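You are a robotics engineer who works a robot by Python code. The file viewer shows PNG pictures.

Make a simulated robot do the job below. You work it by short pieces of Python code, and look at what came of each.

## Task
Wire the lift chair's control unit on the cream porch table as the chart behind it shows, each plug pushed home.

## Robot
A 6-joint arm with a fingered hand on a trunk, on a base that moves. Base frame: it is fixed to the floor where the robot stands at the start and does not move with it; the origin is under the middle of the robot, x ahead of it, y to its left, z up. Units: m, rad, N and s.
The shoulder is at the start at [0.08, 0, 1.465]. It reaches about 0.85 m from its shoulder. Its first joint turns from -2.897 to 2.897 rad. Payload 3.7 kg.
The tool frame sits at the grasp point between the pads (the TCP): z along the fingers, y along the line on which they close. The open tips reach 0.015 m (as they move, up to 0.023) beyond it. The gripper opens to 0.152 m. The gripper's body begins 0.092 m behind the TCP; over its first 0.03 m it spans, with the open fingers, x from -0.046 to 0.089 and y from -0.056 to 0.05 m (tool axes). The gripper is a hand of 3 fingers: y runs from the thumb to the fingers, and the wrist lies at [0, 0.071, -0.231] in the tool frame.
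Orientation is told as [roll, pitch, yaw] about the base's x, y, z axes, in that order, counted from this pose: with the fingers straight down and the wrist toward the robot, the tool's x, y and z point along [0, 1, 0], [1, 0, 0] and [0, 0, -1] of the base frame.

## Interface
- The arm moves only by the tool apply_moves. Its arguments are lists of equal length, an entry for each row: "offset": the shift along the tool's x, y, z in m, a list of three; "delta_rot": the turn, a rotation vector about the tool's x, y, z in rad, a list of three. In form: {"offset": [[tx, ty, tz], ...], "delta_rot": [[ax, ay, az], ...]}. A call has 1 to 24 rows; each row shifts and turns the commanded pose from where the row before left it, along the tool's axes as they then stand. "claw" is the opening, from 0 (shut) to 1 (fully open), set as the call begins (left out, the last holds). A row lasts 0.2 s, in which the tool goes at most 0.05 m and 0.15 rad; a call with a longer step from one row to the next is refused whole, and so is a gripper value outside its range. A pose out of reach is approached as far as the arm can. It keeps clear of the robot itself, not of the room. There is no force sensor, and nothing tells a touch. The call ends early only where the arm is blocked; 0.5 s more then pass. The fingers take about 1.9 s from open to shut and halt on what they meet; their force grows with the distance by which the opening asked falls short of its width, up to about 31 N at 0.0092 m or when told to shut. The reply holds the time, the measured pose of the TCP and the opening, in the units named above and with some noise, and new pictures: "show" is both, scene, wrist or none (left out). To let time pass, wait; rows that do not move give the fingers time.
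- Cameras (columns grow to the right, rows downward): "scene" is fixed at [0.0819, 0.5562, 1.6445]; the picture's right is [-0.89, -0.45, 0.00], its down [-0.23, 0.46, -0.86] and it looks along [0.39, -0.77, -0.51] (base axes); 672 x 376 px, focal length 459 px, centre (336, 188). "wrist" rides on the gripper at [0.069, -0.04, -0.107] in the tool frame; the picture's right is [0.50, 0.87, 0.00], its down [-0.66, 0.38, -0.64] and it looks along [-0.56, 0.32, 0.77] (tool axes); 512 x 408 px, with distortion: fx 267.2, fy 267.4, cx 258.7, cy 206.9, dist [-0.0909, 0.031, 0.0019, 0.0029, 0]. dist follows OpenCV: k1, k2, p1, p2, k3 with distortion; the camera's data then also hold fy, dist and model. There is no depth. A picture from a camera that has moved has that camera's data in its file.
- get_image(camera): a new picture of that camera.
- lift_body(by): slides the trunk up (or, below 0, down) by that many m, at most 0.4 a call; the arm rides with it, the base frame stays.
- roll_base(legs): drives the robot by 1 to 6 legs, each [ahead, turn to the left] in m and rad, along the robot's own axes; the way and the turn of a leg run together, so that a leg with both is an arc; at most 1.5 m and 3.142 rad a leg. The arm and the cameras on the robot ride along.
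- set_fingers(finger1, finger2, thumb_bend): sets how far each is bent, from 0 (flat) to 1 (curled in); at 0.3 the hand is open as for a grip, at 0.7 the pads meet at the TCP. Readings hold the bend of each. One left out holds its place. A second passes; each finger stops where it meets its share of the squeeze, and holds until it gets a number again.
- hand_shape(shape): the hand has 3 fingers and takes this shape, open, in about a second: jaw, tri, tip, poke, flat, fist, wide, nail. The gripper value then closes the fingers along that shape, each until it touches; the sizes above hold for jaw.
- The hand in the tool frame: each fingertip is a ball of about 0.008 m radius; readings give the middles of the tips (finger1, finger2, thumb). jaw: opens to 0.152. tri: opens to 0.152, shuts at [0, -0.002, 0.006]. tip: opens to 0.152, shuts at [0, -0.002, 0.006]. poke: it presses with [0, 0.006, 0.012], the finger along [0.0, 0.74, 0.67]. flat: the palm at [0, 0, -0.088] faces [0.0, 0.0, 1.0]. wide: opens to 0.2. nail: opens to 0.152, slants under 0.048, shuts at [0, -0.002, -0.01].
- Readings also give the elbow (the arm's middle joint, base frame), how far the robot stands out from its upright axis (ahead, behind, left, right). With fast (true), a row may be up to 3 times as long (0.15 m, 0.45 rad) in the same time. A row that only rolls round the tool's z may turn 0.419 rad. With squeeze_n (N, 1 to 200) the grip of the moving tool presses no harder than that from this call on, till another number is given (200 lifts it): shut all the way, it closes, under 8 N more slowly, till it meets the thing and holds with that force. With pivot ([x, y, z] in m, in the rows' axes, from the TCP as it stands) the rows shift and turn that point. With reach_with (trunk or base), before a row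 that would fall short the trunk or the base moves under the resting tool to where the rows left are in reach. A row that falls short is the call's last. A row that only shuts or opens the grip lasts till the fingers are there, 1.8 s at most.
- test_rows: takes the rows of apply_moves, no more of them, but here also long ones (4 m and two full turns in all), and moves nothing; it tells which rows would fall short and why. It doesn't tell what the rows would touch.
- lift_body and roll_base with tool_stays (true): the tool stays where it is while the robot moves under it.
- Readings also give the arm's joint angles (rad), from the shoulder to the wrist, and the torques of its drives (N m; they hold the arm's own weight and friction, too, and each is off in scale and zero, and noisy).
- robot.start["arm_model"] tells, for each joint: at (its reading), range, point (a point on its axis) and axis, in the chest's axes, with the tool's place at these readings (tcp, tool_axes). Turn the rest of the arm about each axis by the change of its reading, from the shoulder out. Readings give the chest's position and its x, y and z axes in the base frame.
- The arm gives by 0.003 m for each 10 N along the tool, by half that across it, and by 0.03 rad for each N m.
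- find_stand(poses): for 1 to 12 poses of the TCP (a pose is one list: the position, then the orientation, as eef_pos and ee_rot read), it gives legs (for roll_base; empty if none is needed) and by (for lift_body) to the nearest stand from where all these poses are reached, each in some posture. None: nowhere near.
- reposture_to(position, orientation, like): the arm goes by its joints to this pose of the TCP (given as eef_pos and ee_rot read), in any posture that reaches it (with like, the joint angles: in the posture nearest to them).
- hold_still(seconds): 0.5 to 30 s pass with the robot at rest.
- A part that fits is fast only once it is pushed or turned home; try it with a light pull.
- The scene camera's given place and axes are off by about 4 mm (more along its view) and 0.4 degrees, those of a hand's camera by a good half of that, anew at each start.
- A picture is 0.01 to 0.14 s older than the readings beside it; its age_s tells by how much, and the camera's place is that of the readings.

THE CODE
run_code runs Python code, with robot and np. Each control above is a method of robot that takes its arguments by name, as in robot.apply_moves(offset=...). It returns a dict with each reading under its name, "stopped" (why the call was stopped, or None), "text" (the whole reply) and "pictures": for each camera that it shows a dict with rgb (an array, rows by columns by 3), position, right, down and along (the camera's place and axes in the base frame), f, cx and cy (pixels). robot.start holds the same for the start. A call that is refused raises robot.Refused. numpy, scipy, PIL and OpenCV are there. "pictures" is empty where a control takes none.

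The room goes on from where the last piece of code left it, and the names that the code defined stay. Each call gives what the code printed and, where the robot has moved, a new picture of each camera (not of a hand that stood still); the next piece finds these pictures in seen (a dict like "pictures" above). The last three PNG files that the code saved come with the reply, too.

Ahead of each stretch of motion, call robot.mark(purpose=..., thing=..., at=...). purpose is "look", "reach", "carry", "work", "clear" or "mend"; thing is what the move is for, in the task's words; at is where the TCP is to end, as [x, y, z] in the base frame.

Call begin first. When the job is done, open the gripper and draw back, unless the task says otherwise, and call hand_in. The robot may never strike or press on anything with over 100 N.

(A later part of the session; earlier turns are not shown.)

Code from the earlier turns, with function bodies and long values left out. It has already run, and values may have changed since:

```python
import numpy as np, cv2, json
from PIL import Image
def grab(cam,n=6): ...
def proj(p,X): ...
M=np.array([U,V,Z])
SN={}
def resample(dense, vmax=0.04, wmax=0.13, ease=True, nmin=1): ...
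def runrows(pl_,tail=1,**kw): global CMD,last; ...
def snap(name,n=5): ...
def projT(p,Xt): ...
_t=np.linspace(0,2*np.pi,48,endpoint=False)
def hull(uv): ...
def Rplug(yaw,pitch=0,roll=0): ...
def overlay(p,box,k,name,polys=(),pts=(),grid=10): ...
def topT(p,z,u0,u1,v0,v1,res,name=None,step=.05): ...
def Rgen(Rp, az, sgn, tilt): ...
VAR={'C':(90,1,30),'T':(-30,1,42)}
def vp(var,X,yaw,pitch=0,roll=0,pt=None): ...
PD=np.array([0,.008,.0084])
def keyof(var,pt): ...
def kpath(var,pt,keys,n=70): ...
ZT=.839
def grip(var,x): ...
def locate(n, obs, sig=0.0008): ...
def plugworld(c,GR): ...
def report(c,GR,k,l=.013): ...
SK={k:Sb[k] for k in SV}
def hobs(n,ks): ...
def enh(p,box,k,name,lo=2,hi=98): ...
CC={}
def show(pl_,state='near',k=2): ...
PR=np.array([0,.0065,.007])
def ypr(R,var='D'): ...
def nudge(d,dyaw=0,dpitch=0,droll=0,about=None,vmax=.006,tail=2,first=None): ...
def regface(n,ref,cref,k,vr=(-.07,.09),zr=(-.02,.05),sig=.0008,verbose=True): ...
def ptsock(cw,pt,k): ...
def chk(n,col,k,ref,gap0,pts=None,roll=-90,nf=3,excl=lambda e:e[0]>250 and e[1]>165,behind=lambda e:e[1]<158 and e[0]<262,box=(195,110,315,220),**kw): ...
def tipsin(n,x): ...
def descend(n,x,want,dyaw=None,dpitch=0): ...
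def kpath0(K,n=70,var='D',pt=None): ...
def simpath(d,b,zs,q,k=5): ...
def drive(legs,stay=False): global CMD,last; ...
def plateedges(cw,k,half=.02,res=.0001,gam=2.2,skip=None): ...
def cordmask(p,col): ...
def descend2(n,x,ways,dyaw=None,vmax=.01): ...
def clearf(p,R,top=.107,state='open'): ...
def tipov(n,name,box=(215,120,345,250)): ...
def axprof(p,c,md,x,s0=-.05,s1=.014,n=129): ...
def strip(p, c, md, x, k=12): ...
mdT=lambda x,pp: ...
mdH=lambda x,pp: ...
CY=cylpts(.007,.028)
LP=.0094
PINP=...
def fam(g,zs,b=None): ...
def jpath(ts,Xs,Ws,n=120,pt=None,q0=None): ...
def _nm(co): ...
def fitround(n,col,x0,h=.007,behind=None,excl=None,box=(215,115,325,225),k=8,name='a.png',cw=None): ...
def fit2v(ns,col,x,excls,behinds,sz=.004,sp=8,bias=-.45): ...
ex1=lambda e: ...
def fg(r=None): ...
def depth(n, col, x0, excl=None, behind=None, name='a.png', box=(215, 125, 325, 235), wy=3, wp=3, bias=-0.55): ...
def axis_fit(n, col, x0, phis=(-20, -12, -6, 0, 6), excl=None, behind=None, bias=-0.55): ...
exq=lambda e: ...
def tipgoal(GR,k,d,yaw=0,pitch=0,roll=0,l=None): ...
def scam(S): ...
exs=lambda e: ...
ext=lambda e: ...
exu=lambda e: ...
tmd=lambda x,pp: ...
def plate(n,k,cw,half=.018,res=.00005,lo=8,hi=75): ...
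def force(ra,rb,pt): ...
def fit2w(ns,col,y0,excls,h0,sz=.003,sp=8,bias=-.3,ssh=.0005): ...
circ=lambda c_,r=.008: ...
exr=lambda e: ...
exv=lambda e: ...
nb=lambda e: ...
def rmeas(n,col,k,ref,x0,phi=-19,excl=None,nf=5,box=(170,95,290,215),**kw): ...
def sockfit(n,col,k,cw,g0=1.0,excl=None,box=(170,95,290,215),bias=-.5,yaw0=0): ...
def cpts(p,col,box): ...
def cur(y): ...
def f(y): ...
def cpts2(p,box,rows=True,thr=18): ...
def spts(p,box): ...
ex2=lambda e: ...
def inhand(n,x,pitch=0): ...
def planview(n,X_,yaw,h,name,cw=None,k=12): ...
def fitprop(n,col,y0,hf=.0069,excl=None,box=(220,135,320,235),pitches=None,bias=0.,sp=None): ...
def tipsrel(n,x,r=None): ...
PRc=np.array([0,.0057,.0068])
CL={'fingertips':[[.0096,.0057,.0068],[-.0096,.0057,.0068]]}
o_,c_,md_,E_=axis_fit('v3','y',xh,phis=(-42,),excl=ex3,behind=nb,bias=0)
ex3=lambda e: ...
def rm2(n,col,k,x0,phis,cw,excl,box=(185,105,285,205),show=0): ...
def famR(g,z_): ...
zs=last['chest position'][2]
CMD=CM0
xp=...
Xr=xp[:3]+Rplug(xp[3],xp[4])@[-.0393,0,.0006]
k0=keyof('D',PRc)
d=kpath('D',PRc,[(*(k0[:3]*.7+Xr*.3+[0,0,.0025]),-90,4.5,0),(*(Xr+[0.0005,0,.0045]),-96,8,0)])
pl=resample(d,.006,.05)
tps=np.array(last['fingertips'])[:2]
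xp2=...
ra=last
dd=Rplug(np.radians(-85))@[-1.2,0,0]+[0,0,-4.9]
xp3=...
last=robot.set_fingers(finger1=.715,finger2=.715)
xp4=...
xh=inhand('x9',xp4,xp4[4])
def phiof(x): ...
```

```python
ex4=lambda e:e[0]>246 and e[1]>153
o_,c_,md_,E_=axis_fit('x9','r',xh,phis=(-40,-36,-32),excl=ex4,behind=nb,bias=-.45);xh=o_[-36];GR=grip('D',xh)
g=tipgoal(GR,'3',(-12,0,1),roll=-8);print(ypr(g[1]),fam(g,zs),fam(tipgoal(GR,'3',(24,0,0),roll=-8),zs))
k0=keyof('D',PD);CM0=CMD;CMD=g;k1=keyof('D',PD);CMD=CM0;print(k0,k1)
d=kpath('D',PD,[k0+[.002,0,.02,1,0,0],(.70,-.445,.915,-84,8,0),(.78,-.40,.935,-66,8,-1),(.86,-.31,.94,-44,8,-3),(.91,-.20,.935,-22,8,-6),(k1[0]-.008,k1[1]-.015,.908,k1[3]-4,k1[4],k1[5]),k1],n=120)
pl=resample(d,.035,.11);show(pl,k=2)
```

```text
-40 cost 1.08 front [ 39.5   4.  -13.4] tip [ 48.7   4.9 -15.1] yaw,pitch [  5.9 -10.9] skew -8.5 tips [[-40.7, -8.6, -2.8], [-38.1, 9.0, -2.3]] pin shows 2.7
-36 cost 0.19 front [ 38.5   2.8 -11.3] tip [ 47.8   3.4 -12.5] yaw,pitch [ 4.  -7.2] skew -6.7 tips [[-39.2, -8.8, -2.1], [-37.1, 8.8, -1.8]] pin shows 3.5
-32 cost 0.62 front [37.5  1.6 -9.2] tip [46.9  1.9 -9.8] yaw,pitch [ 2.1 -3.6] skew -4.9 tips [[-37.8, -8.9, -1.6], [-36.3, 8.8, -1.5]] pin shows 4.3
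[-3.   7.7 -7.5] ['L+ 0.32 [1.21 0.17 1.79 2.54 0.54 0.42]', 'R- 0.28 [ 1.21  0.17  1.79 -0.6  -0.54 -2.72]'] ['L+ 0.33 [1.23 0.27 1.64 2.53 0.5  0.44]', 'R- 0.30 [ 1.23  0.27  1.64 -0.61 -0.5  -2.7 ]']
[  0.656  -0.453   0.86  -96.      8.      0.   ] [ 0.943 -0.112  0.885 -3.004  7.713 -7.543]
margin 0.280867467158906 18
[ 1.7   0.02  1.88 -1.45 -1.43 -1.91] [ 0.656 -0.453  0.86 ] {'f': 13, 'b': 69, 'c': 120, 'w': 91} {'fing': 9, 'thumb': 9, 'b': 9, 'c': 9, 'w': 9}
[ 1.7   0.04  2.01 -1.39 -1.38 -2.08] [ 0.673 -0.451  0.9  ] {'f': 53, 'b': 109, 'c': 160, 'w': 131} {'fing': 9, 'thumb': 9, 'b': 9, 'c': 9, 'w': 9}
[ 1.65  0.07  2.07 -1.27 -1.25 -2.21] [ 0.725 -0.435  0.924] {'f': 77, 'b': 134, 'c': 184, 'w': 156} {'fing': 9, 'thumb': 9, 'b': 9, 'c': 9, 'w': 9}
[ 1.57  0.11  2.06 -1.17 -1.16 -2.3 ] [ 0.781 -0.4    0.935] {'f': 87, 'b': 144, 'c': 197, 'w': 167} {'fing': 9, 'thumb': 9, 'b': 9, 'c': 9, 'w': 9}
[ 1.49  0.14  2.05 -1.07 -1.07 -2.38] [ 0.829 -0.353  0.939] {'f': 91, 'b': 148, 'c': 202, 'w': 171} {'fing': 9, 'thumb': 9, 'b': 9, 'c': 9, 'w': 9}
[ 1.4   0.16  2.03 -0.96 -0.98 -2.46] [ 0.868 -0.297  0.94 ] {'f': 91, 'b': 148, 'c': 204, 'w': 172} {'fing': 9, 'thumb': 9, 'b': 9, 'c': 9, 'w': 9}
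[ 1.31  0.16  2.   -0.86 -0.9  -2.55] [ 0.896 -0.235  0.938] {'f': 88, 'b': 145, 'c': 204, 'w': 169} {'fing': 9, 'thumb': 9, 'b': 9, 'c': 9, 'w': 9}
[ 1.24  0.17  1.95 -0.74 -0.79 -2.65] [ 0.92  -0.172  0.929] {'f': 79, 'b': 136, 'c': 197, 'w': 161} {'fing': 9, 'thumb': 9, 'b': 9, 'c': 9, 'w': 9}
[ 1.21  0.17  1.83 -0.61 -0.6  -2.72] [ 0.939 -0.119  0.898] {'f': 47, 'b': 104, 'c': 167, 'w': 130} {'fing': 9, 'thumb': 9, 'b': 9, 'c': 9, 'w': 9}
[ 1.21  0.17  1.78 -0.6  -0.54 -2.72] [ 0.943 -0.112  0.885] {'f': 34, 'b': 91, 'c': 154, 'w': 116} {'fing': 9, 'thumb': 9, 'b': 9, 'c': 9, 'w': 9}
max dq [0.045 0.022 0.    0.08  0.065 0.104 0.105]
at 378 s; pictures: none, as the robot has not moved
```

```python
robot.mark(purpose='carry',thing='red plug to socket 3',at=pl[-1][0].tolist())
runrows(pl,tail=1);snap('y0',6);fg()
enh(SN['y0'],(150,60,330,240),5,'c.png')
try:
    CC['y0']=locate('y0',hobs('y0',('3',)))
    o_=rm2('y0','r','3',xh,(-36,-39,-33),CC['y0'],ex4)
except Exception as e: print(e)
```

```text
t 381.6 err mm(uvz) [-0.6 -1.2 -1.5] rot deg [ 0.12 -0.09 -0.22] q [1.213, 0.162, 0.0, 1.792, -0.599, -0.541, -2.719]
t 381.6 [0.69, 0.69, 1.0] [ 8.7  5.2  6.7 -9.   4.5  7.2] gap 17.7 h [48.9 46.8] err [-0.6 -1.2 -1.5] [-0.17, 9.79, -1.96, 7.62, -0.5, 0.81, -0.06]
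cam corr [-0.103  0.478  0.107] [ 0.012 -0.003  0.012] res 0.01640436315177851
-36 cost 6.21 front [ 39.5   3.6 -12.4] tip [ 48.8   4.4 -13.5] yaw,pitch [ 4.8 -6.7] skew -7.5 tips [[-40.5, -9.0, -0.9], [-38.2, 8.6, -0.5]] pin shows 3.5
-39 cost 5.8 front [ 40.2   4.5 -14. ] tip [ 49.4   5.5 -15.5] yaw,pitch [ 6.1 -9.4] skew -8.8 tips [[-41.7, -8.9, -1.4], [-39.0, 8.7, -0.9]] pin shows 2.9
-33 cost 7.71 front [ 38.7   2.8 -10.8] tip [ 48.1   3.4 -11.4] yaw,pitch [ 3.5 -3.9] skew -6.3 tips [[-39.4, -9.1, -0.4], [-37.5, 8.5, -0.2]] pin shows 4.1
-36 front-sock [-21.456  -0.628  -1.589] tip-sock [-12.057  -0.515  -1.519] yaw,pitch,roll [ 0.687  0.429 -7.979]
-39 front-sock [-20.443   0.004  -3.171] tip-sock [-11.055   0.272  -3.576] yaw,pitch,roll [ 1.636 -2.469 -8.153]
-33 front-sock [-22.433  -1.224  -0.043] tip-sock [-13.049  -1.258   0.509] yaw,pitch,roll [-0.202  3.369 -7.831]
sin tilt 0.521
t 381.6 [0.69, 0.69, 1.0] [ 8.7  5.2  6.7 -9.   4.5  7.2] gap 17.7 h [48.9 46.8] err [-0.6 -1.2 -1.5] [-0.17, 9.79, -1.96, 7.62, -0.5, 0.81, -0.06]
at 382 s; pictures: scene, wrist, a.png, c.png, b.png
```

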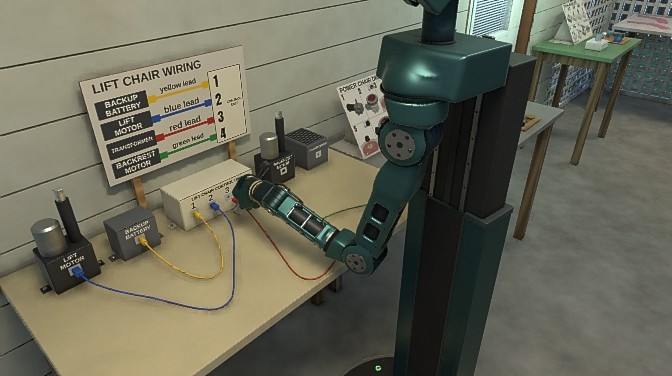

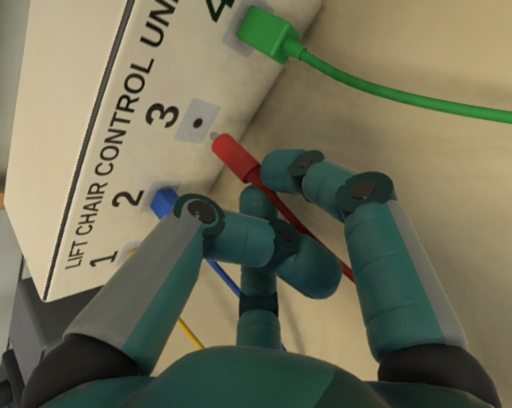

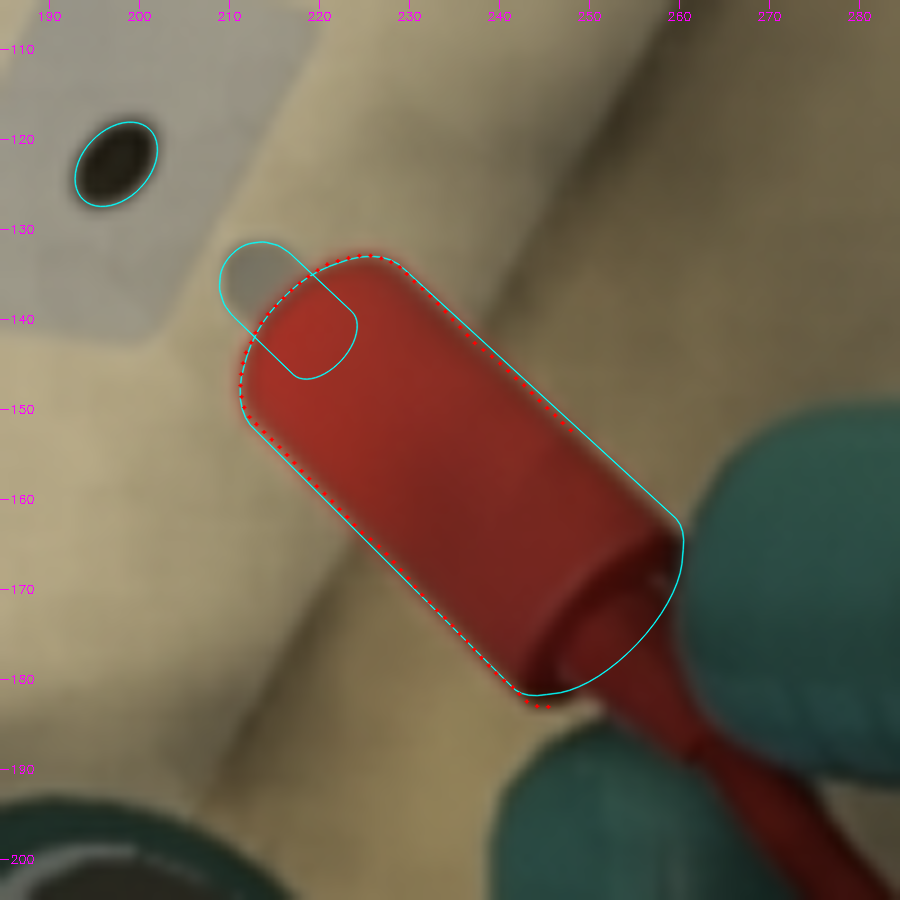

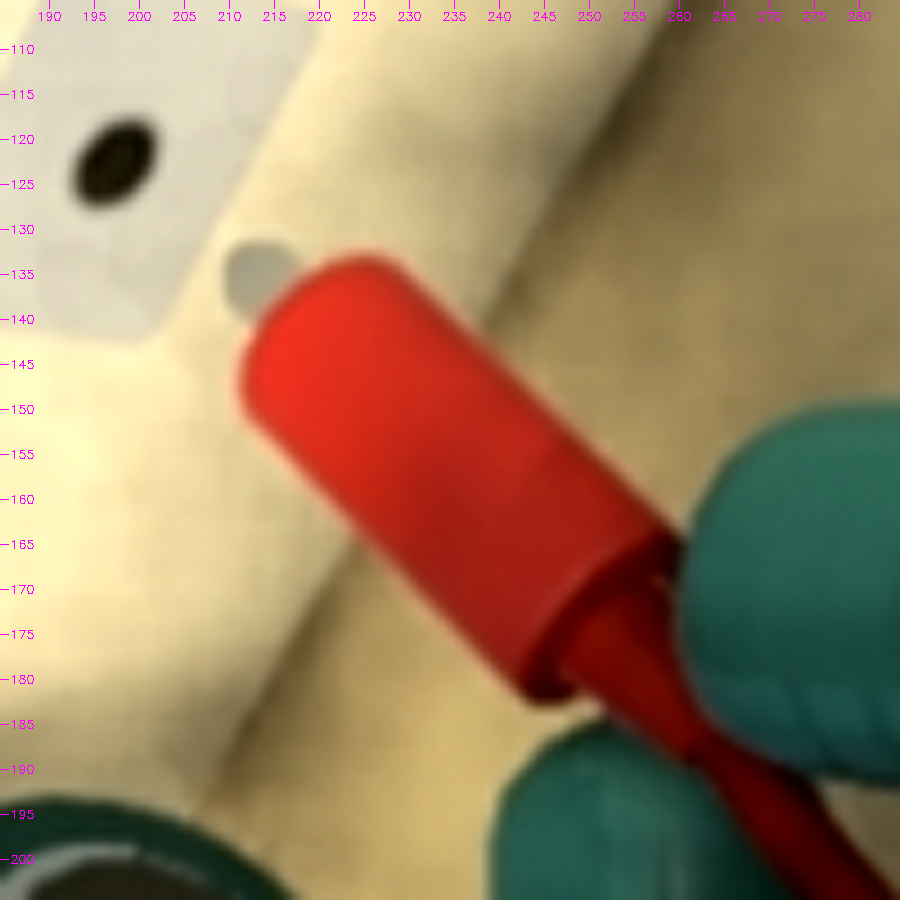

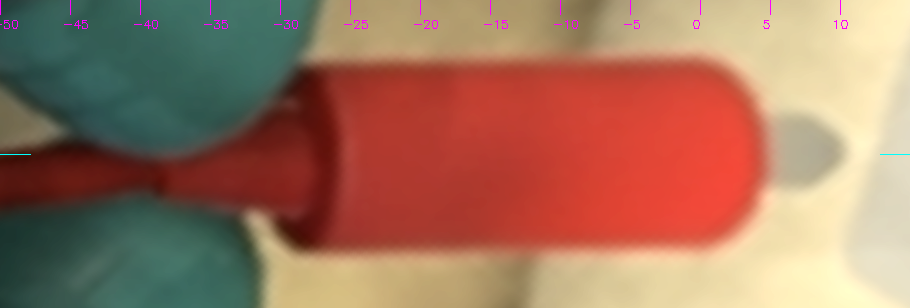

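```python
S6=grab('scene',12);sc=scam(S6)
xa=(xh+o_[-36])/2
for x_ in(xh,xa,o_[-36]): report(CC['y0'],grip('D',x_),'3',LP)
X_,Rp_=plugworld(CC['y0'],grip('D',xa))
H=[hull(projT(sc,CY@Rp_.T+X_)),hull(projT(sc,PINP@Rp_.T+X_)),projT(sc,SK['3']+np.c_[0*_t,.00325*np.cos(_t),.00325*np.sin(_t)]),hull(projT(sc,CY+SK['1']))]
overlay(S6,(190,180,255,225),16,'a.png',H,[]);enh(S6,(190,180,255,225),16,'b.png')
im=topT(sc,ZT+.004,.5,1.05,-.65,.05,.0007,'c.png')
```

```text
front-sock [-22.635  -1.276  -0.564] tip-sock [-13.235  -1.3    -0.563] yaw,pitch,roll [-0.143  0.007 -7.883]
front-sock [-22.046  -0.952  -1.077] tip-sock [-12.646  -0.907  -1.041] yaw,pitch,roll [ 0.272  0.218 -7.931]
front-sock [-21.456  -0.628  -1.589] tip-sock [-12.057  -0.515  -1.519] yaw,pitch,roll [ 0.687  0.429 -7.979]
at 382 s; pictures: a.png, b.png, c.png
```

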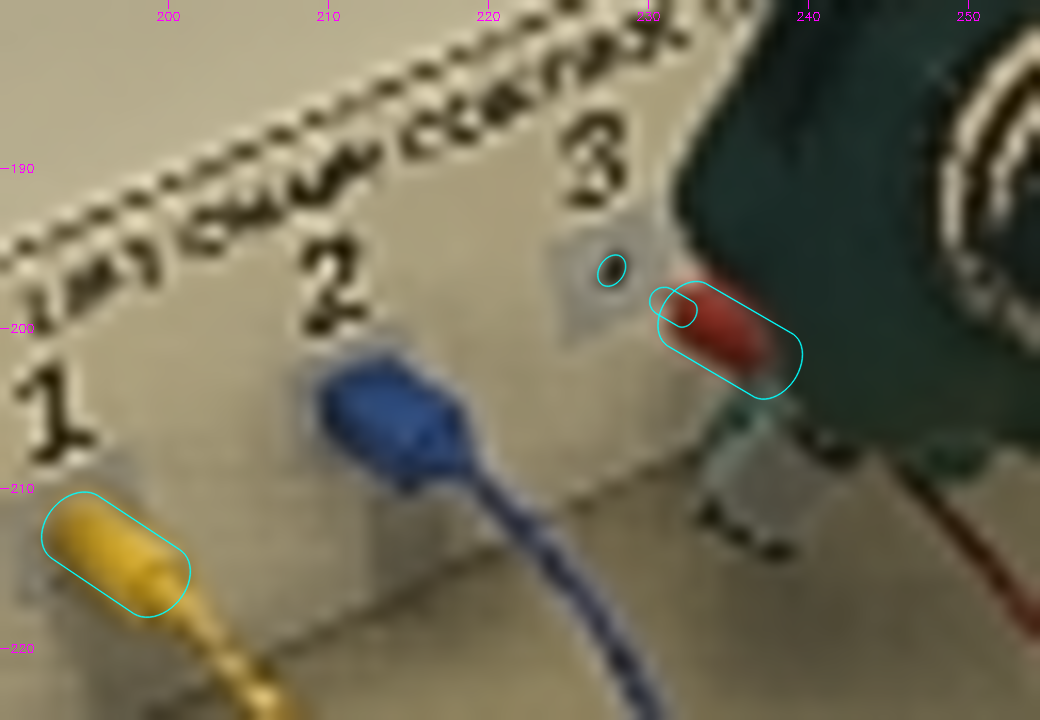

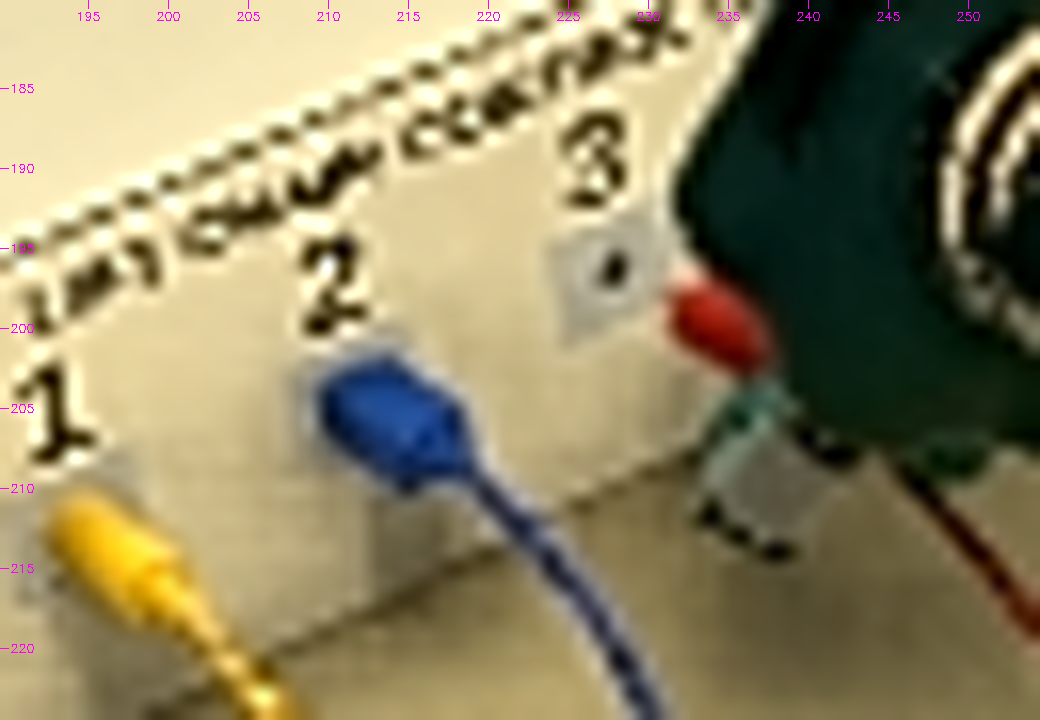

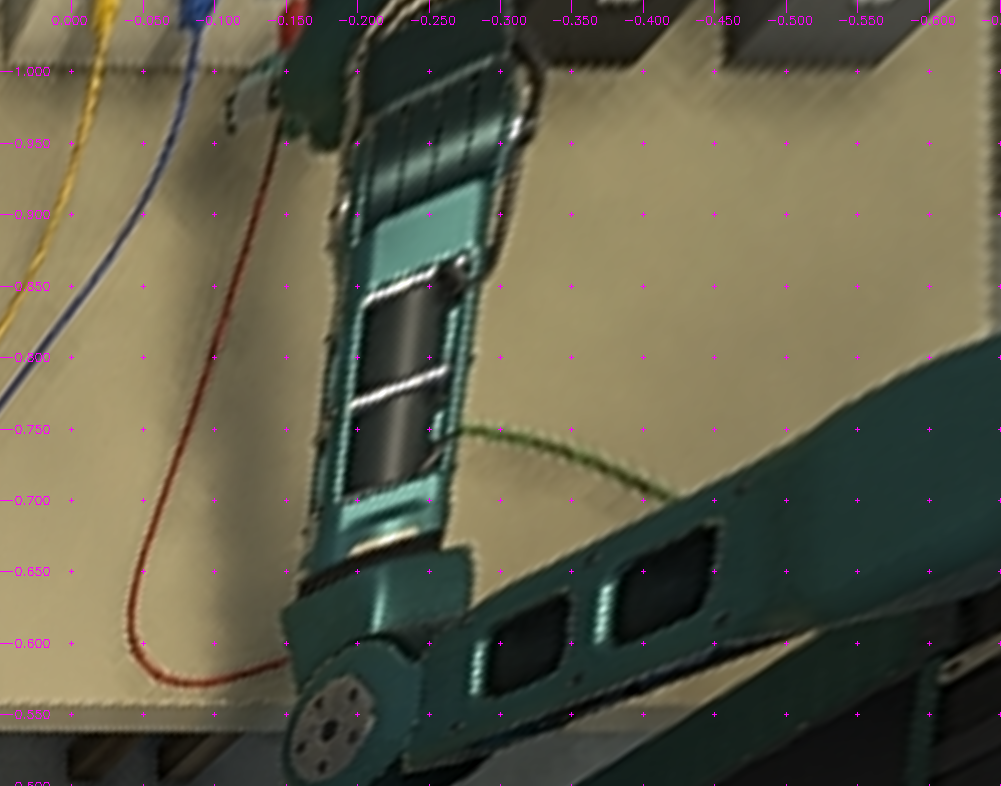

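```python
GR=grip('D',xh);tipT=GR[0]+GR[1][:,0]*LP
robot.mark(purpose='work',thing='red plug into socket 3',at=tipgoal(GR,'3',(9.4,0,0),roll=-8)[0].tolist())
CU3={'vr':(-.09,.09),'zr':(-.015,.05)}
nudge((11.3,1.2,-.2),first=(6,1.2,-.2),vmax=.004,tail=1);snap('y1',6);CC['y1']=regface('y1','y0',CC['y0'],'3',**CU3)
def view(n,k,x,box=(185,105,285,205)):
    cw=CC[n];report(cw,grip('D',x),k,LP)
    overlay(SN[n],box,9,'a.png',[hull(proj(c_,md_(x))),hull(proj(c_,md_(x,PINP))),projT(cw,SK[k]+np.c_[0*_t,.00325*np.cos(_t),.00325*np.sin(_t)])],[]);enh(SN[n],box,9,'c.png');fg()
view('y1','3',xh)
```

```text
t 382.6 err mm(uvz) [ 0.3 -2.2 -0. ] rot deg [ 0.2  -0.09 -0.14] q [1.222, 0.197, 0.0, 1.751, -0.593, -0.531, -2.721]
reg corr [-0.597 -0.559  0.176] [-0.033  0.096 -0.016] 4582 rms 1.32
front-sock [-10.79   -1.615   0.837] tip-sock [-1.39  -1.642  0.834] yaw,pitch,roll [-0.163 -0.023 -7.818]
t 382.6 [0.69, 0.69, 1.0] [ 8.7  5.2  6.7 -9.   4.5  7.2] gap 17.7 h [50.2 48.1] err [ 0.3 -2.2 -0. ] [-0.78, 10.46, -1.87, 7.21, -0.64, 0.86, 0.01]
at 383 s; pictures: scene, wrist, a.png, c.png
```

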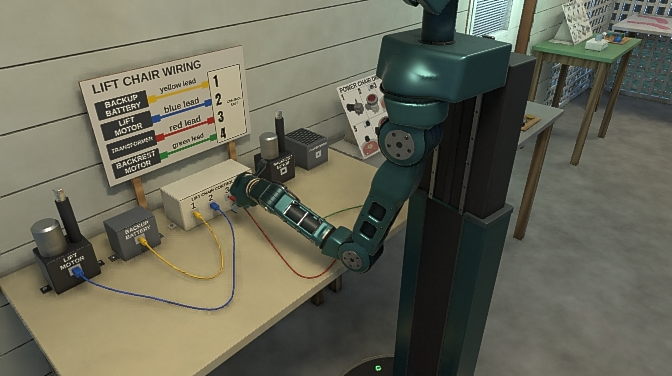

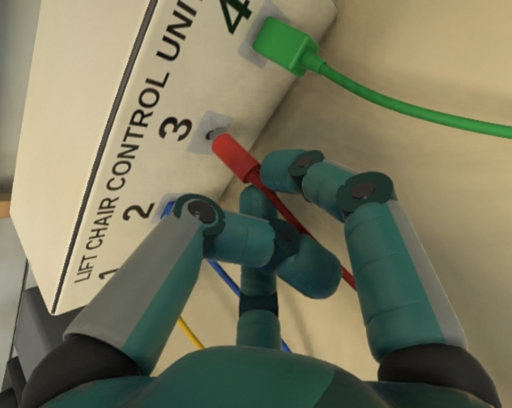

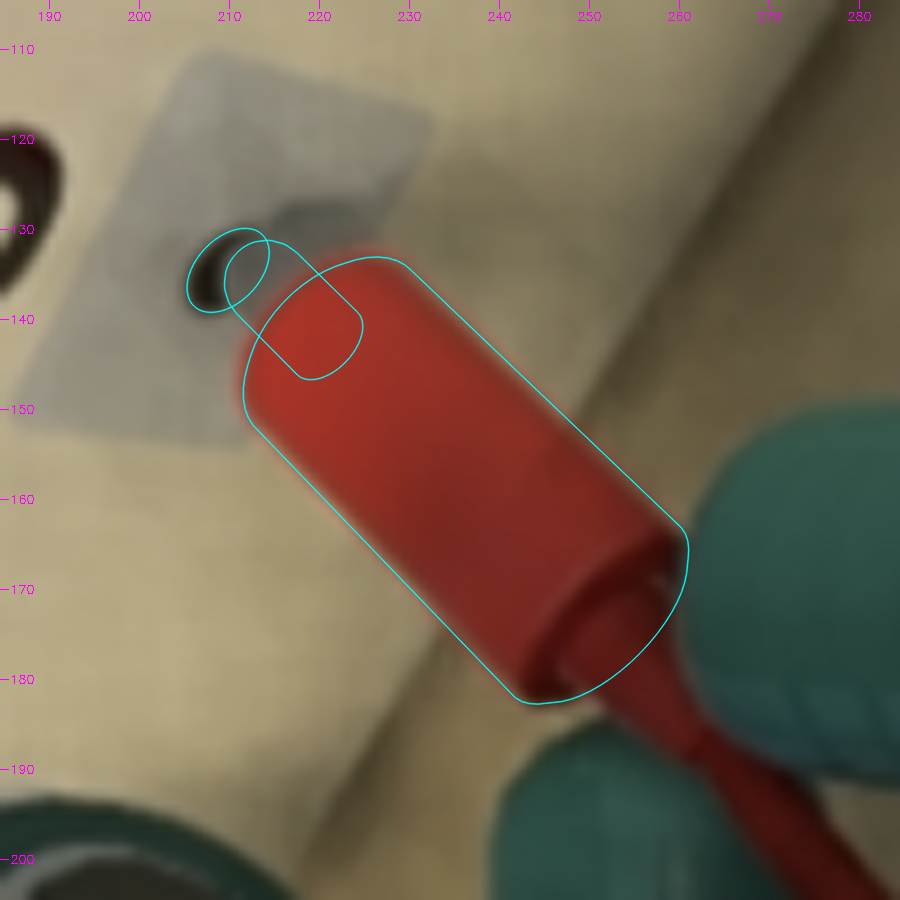

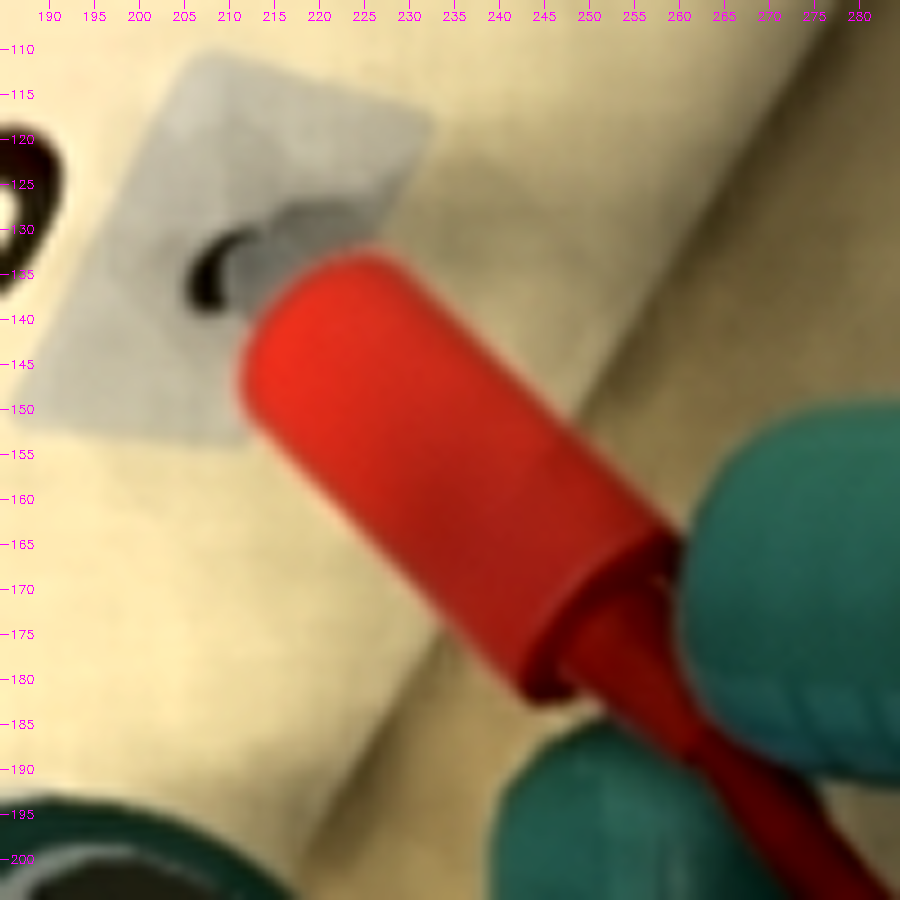

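```python
ra=last
nudge((3.0,1.3,-.5),first=(.4,1.3,-.5),vmax=.002,tail=1);force(ra,last,tipT);snap('y2',6);CC['y2']=regface('y2','y0',CC['y0'],'3',**CU3);view('y2','3',xh)
```

```text
t 383.9 err mm(uvz) [-0.6 -0.6  0.3] rot deg [ 0.12 -0.09 -0.22] q [1.218, 0.202, 0.0, 1.738, -0.606, -0.527, -2.709]
robot pushes with (u,v,z) [ 1.7 -0.4 -0.4] +- [1.6 0.4 0.7] resid [ 0.23 -0.05  0.08  0.2   0.02 -0.04]
reg corr [-0.184 -1.147 -0.516] [ 0.061  0.128 -0.038] 4498 rms 1.33
front-sock [-8.684  0.259 -0.421] tip-sock [ 0.716  0.236 -0.436] yaw,pitch,roll [-0.145 -0.095 -7.848]
t 383.9 [0.69, 0.69, 1.0] [ 8.7  5.2  6.7 -9.   4.5  7.2] gap 17.7 h [50.  47.9] err [-0.6 -0.6  0.3] [-0.24, 10.79, -1.9, 7.19, -0.51, 0.94, -0.05]
at 384 s; pictures: scene, wrist, a.png, c.png
```

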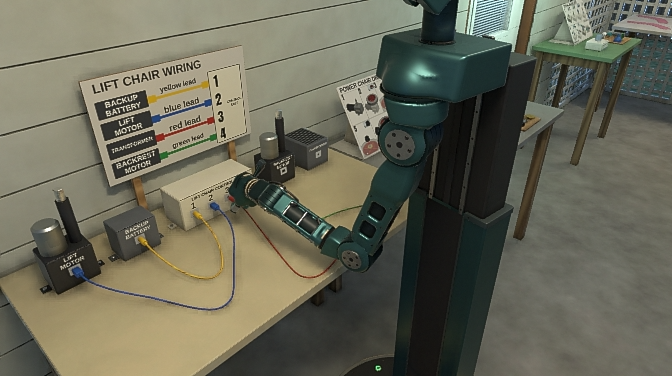

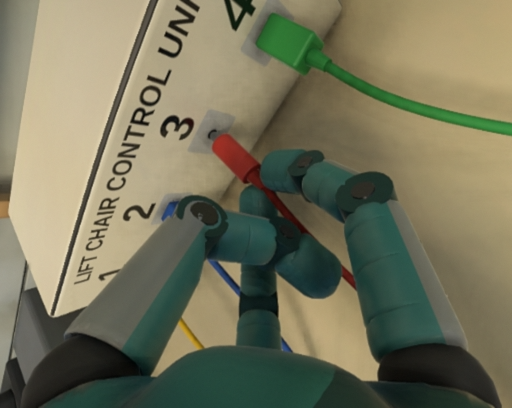

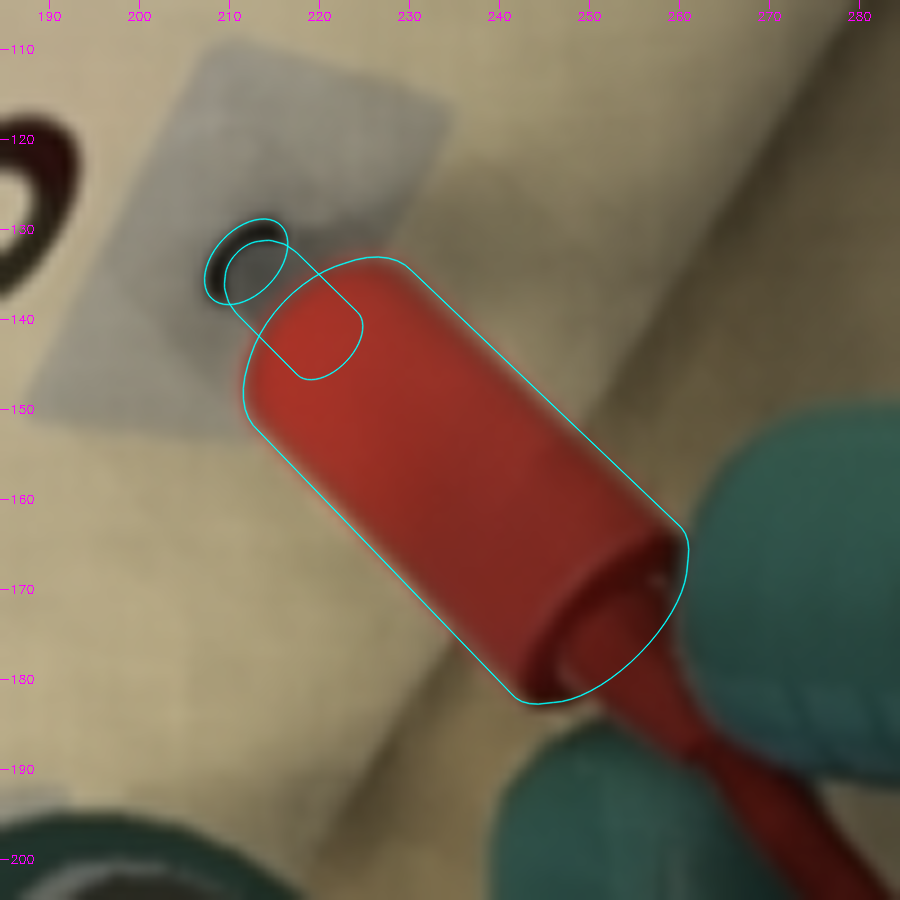

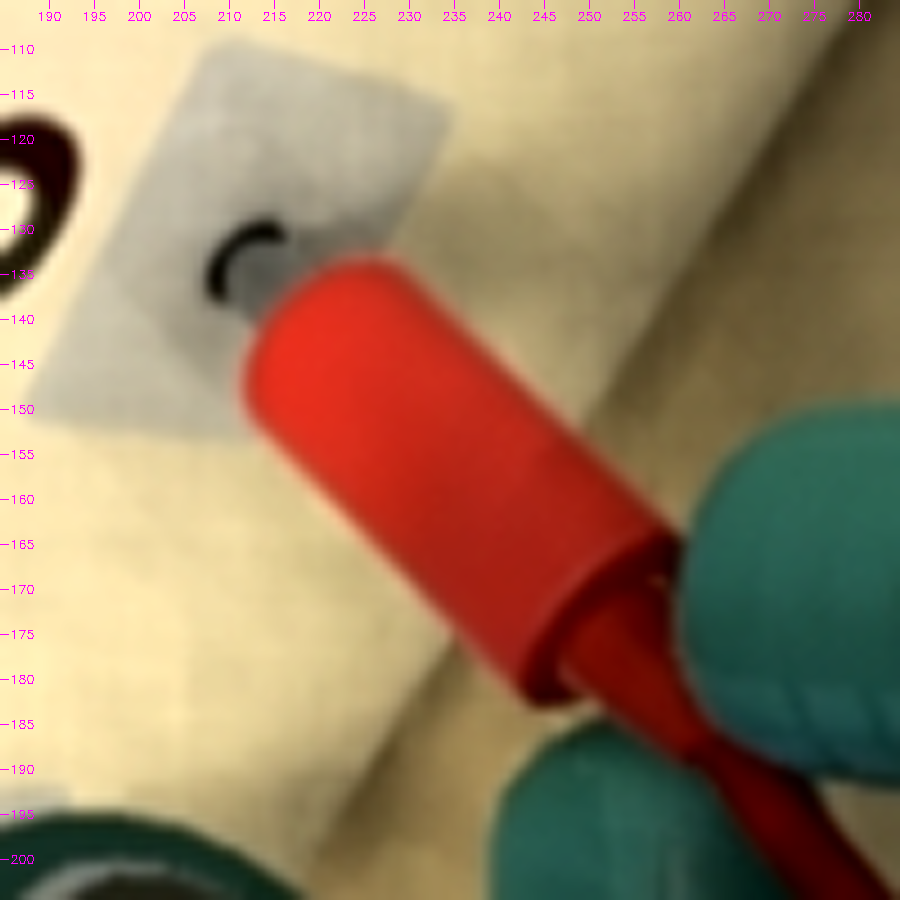

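```python
nudge((7,0,1.0),first=(1.5,0,.6),vmax=.002,tail=1);force(ra,last,tipT);snap('y3',6);CC['y3']=regface('y3','y2',CC['y2'],'3',**CU3)
xs=sockfit('y3','r','3',CC['y3'],5.5,excl=ex4,box=(185,105,285,205),bias=-.2);enh(SN['y3'],(185,105,285,205),9,'c.png');fg()
```

```text
t 385.1 err mm(uvz) [-3.6 -2.6  0.6] rot deg [ 0.2   0.03 -0.14] q [1.22, 0.222, 0.0, 1.723, -0.595, -0.531, -2.719]
robot pushes with (u,v,z) [ 5.3 -0.7  0.5] +- [1.6 0.4 0.7] resid [ 0.45  0.19  0.2   0.28 -0.04 -0.01]
reg corr [0.453 0.674 0.274] [-0.002  0.028  0.014] 4703 rms 0.59
front-sock [-4.25  0.5  -0.09] yaw,pitch [-1.3  0.2] 83
tips [[-43.2, -8.5, 1.3], [-41.9, 9.3, -0.3], [-93.7, 6.0, 17.0]]
t 385.1 [0.69, 0.69, 1.0] [ 8.7  5.2  6.7 -9.2  4.7  6.2] gap 17.9 h [51.3 49.7] err [-3.6 -2.6  0.6] [0.36, 12.89, -1.93, 7.95, -0.61, 1.45, -0.04]
at 385 s; pictures: scene, wrist, a.png, c.png
```

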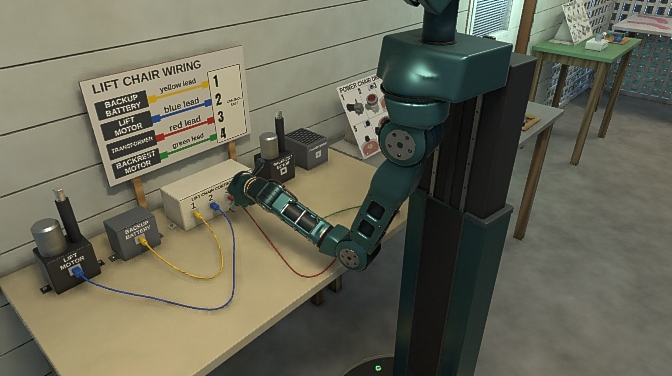

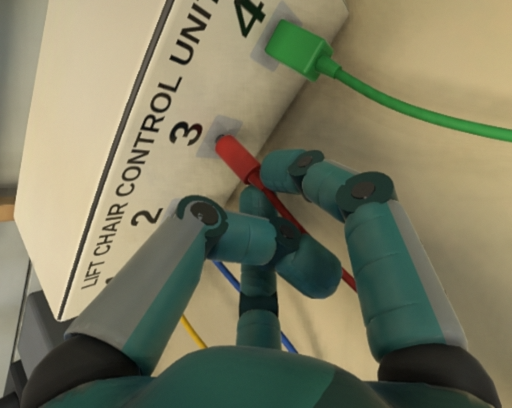

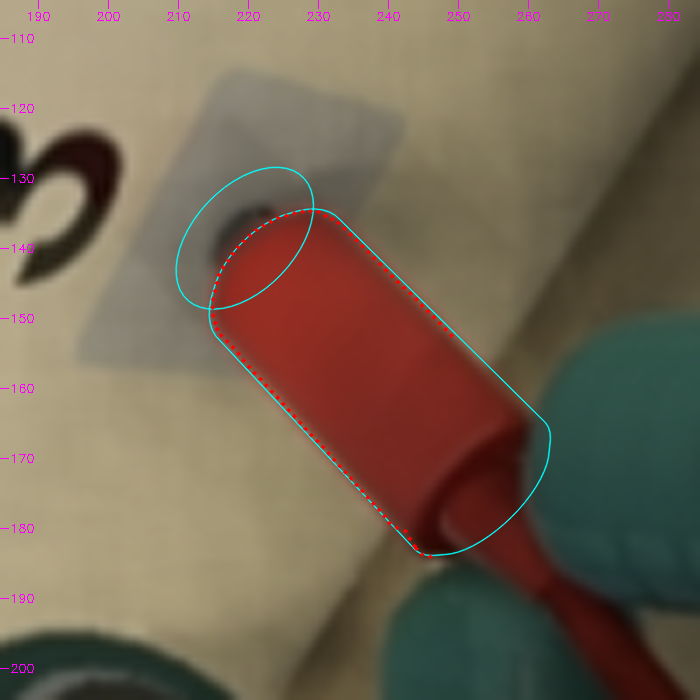

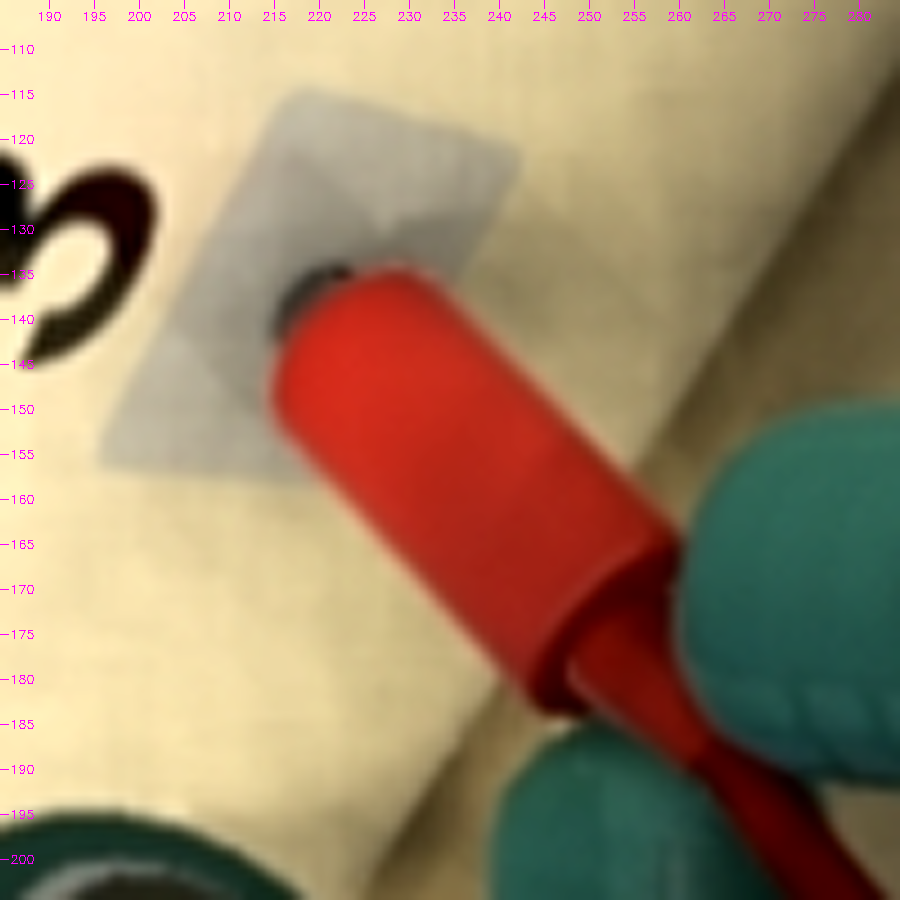

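```python
nudge((12,0,0),vmax=.002,tail=1);force(ra,last,tipT);snap('y4',6);CC['y4']=regface('y4','y3',CC['y3'],'3',**CU3)
xs=sockfit('y4','r','3',CC['y4'],.5,excl=lambda e:e[0]>248 and e[1]>155,box=(190,105,290,205),bias=-.2);enh(SN['y4'],(190,105,290,205),9,'c.png');fg()
```

```text
t 386.9 err mm(uvz) [-5.3 -2.1 -0.5] rot deg [ 0.09  0.48 -0.11] q [1.225, 0.25, 0.0, 1.676, -0.6, -0.518, -2.71]
robot pushes with (u,v,z) [14.7 -1.   0.2] +- [1.7 0.4 0.7] resid [ 0.09  0.28  0.08  0.07 -0.06  0.01]
reg corr [-1.122  0.034 -0.123] [ 0.018 -0.016 -0.01 ] 4374 rms 0.71
front-sock [ 0.62  0.45 -0.1 ] yaw,pitch [-3.1 -0.3] 80
tips [[-34.3, -7.8, -1.0], [-34.4, 8.6, -2.9], [-84.2, 6.9, 16.0]]
t 386.9 [0.69, 0.7, 1.0] [ 8.4  5.4  7.  -8.1  6.1  6. ] gap 16.5 h [49.8 47.9] err [-5.3 -2.1 -0.5] [0.58, 16.27, -1.91, 8.23, -0.95, 2.41, 0.03]
at 387 s; pictures: scene, wrist, a.png, c.png
```

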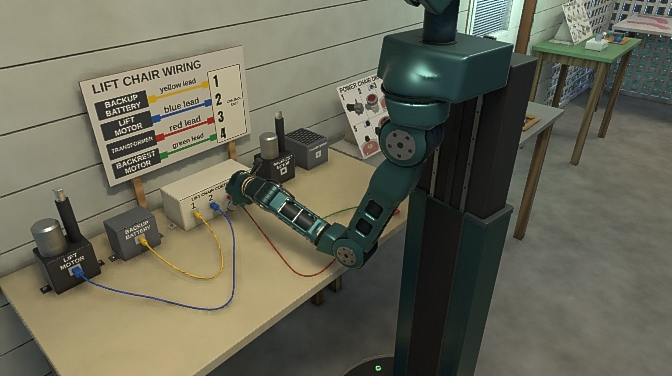

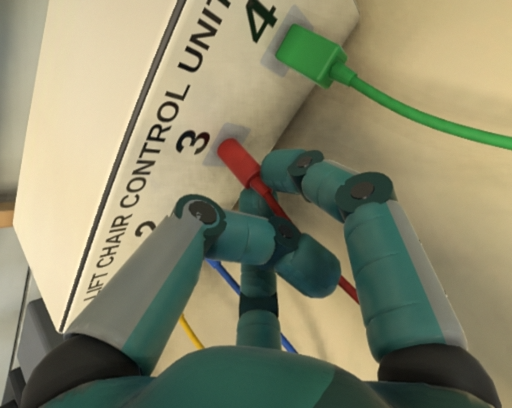

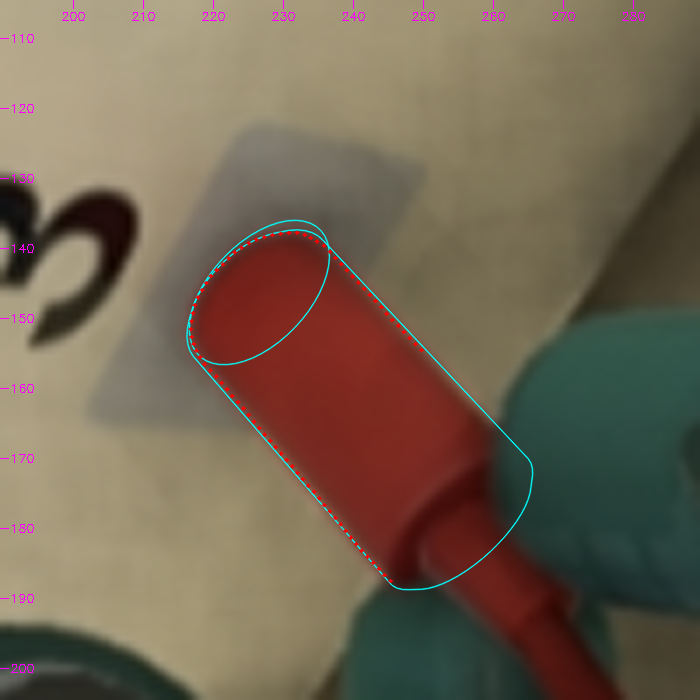

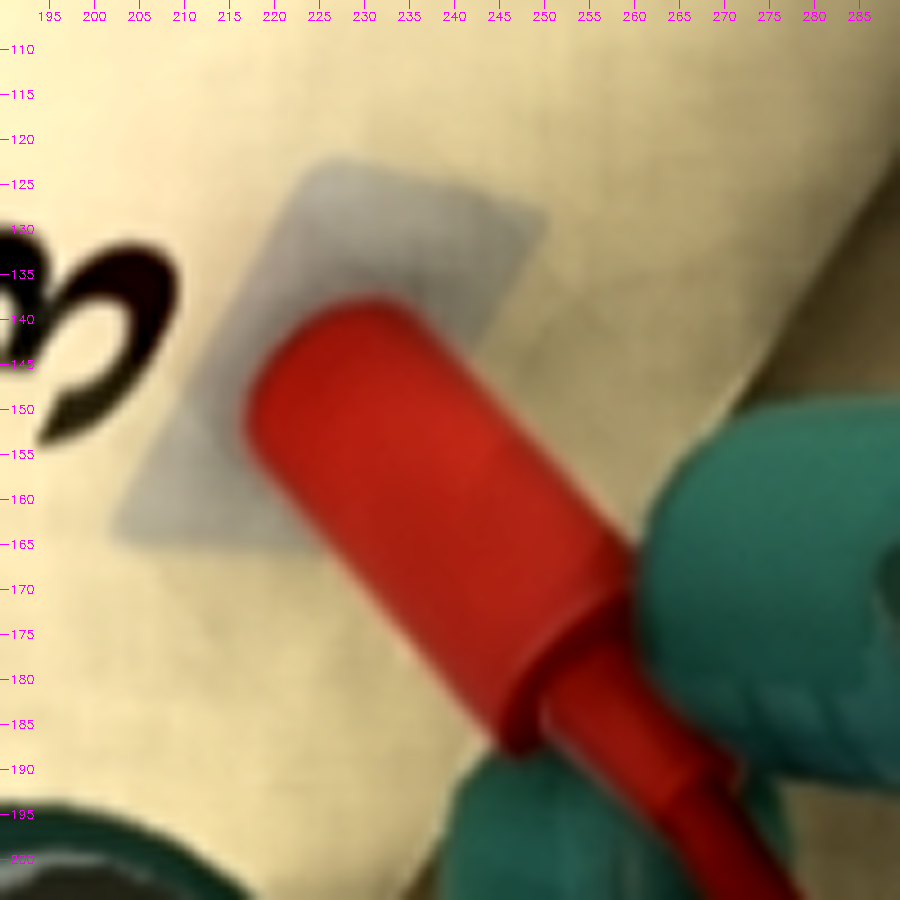

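```python
nudge((-12,0,.8),vmax=.004,tail=1);force(ra,last,tipT);snap('y5',6);CC['y5']=regface('y5','y3',CC['y3'],'3',**CU3)
xs=sockfit('y5','r','3',CC['y5'],0,excl=lambda e:e[0]>243 and e[1]>152,box=(185,105,285,205),bias=-.2);enh(SN['y5'],(185,105,285,205),9,'c.png');fg()
```

```text
t 388.3 err mm(uvz) [ 1.6 -2.2 -1.9] rot deg [ 0.19  0.14 -0.03] q [1.222, 0.229, 0.0, 1.709, -0.6, -0.522, -2.712]
robot pushes with (u,v,z) [-4.   0.3  4.1] +- [1.7 0.4 0.7] resid [ 0.43  0.11  0.18  0.23 -0.03 -0.01]
reg corr [-0.462  0.095 -0.072] [ 0.042 -0.026 -0.056] 4591 rms 0.58
front-sock [ 1.46  0.47 -0.1 ] yaw,pitch [-3.8 -0.4] 85
tips [[-38.1, -6.7, 1.0], [-37.3, 6.6, -0.8], [-89.2, 5.3, 16.8]]
t 388.3 [0.7, 0.7, 1.0] [ 6.8  3.7  5.8 -6.6  3.9  5.7] gap 13.4 h [51.  49.2] err [ 1.6 -2.2 -1.9] [-0.73, 11.67, -1.99, 9.28, -0.62, 1.34, -0.03]
at 388 s; pictures: scene, wrist, a.png, c.png
```

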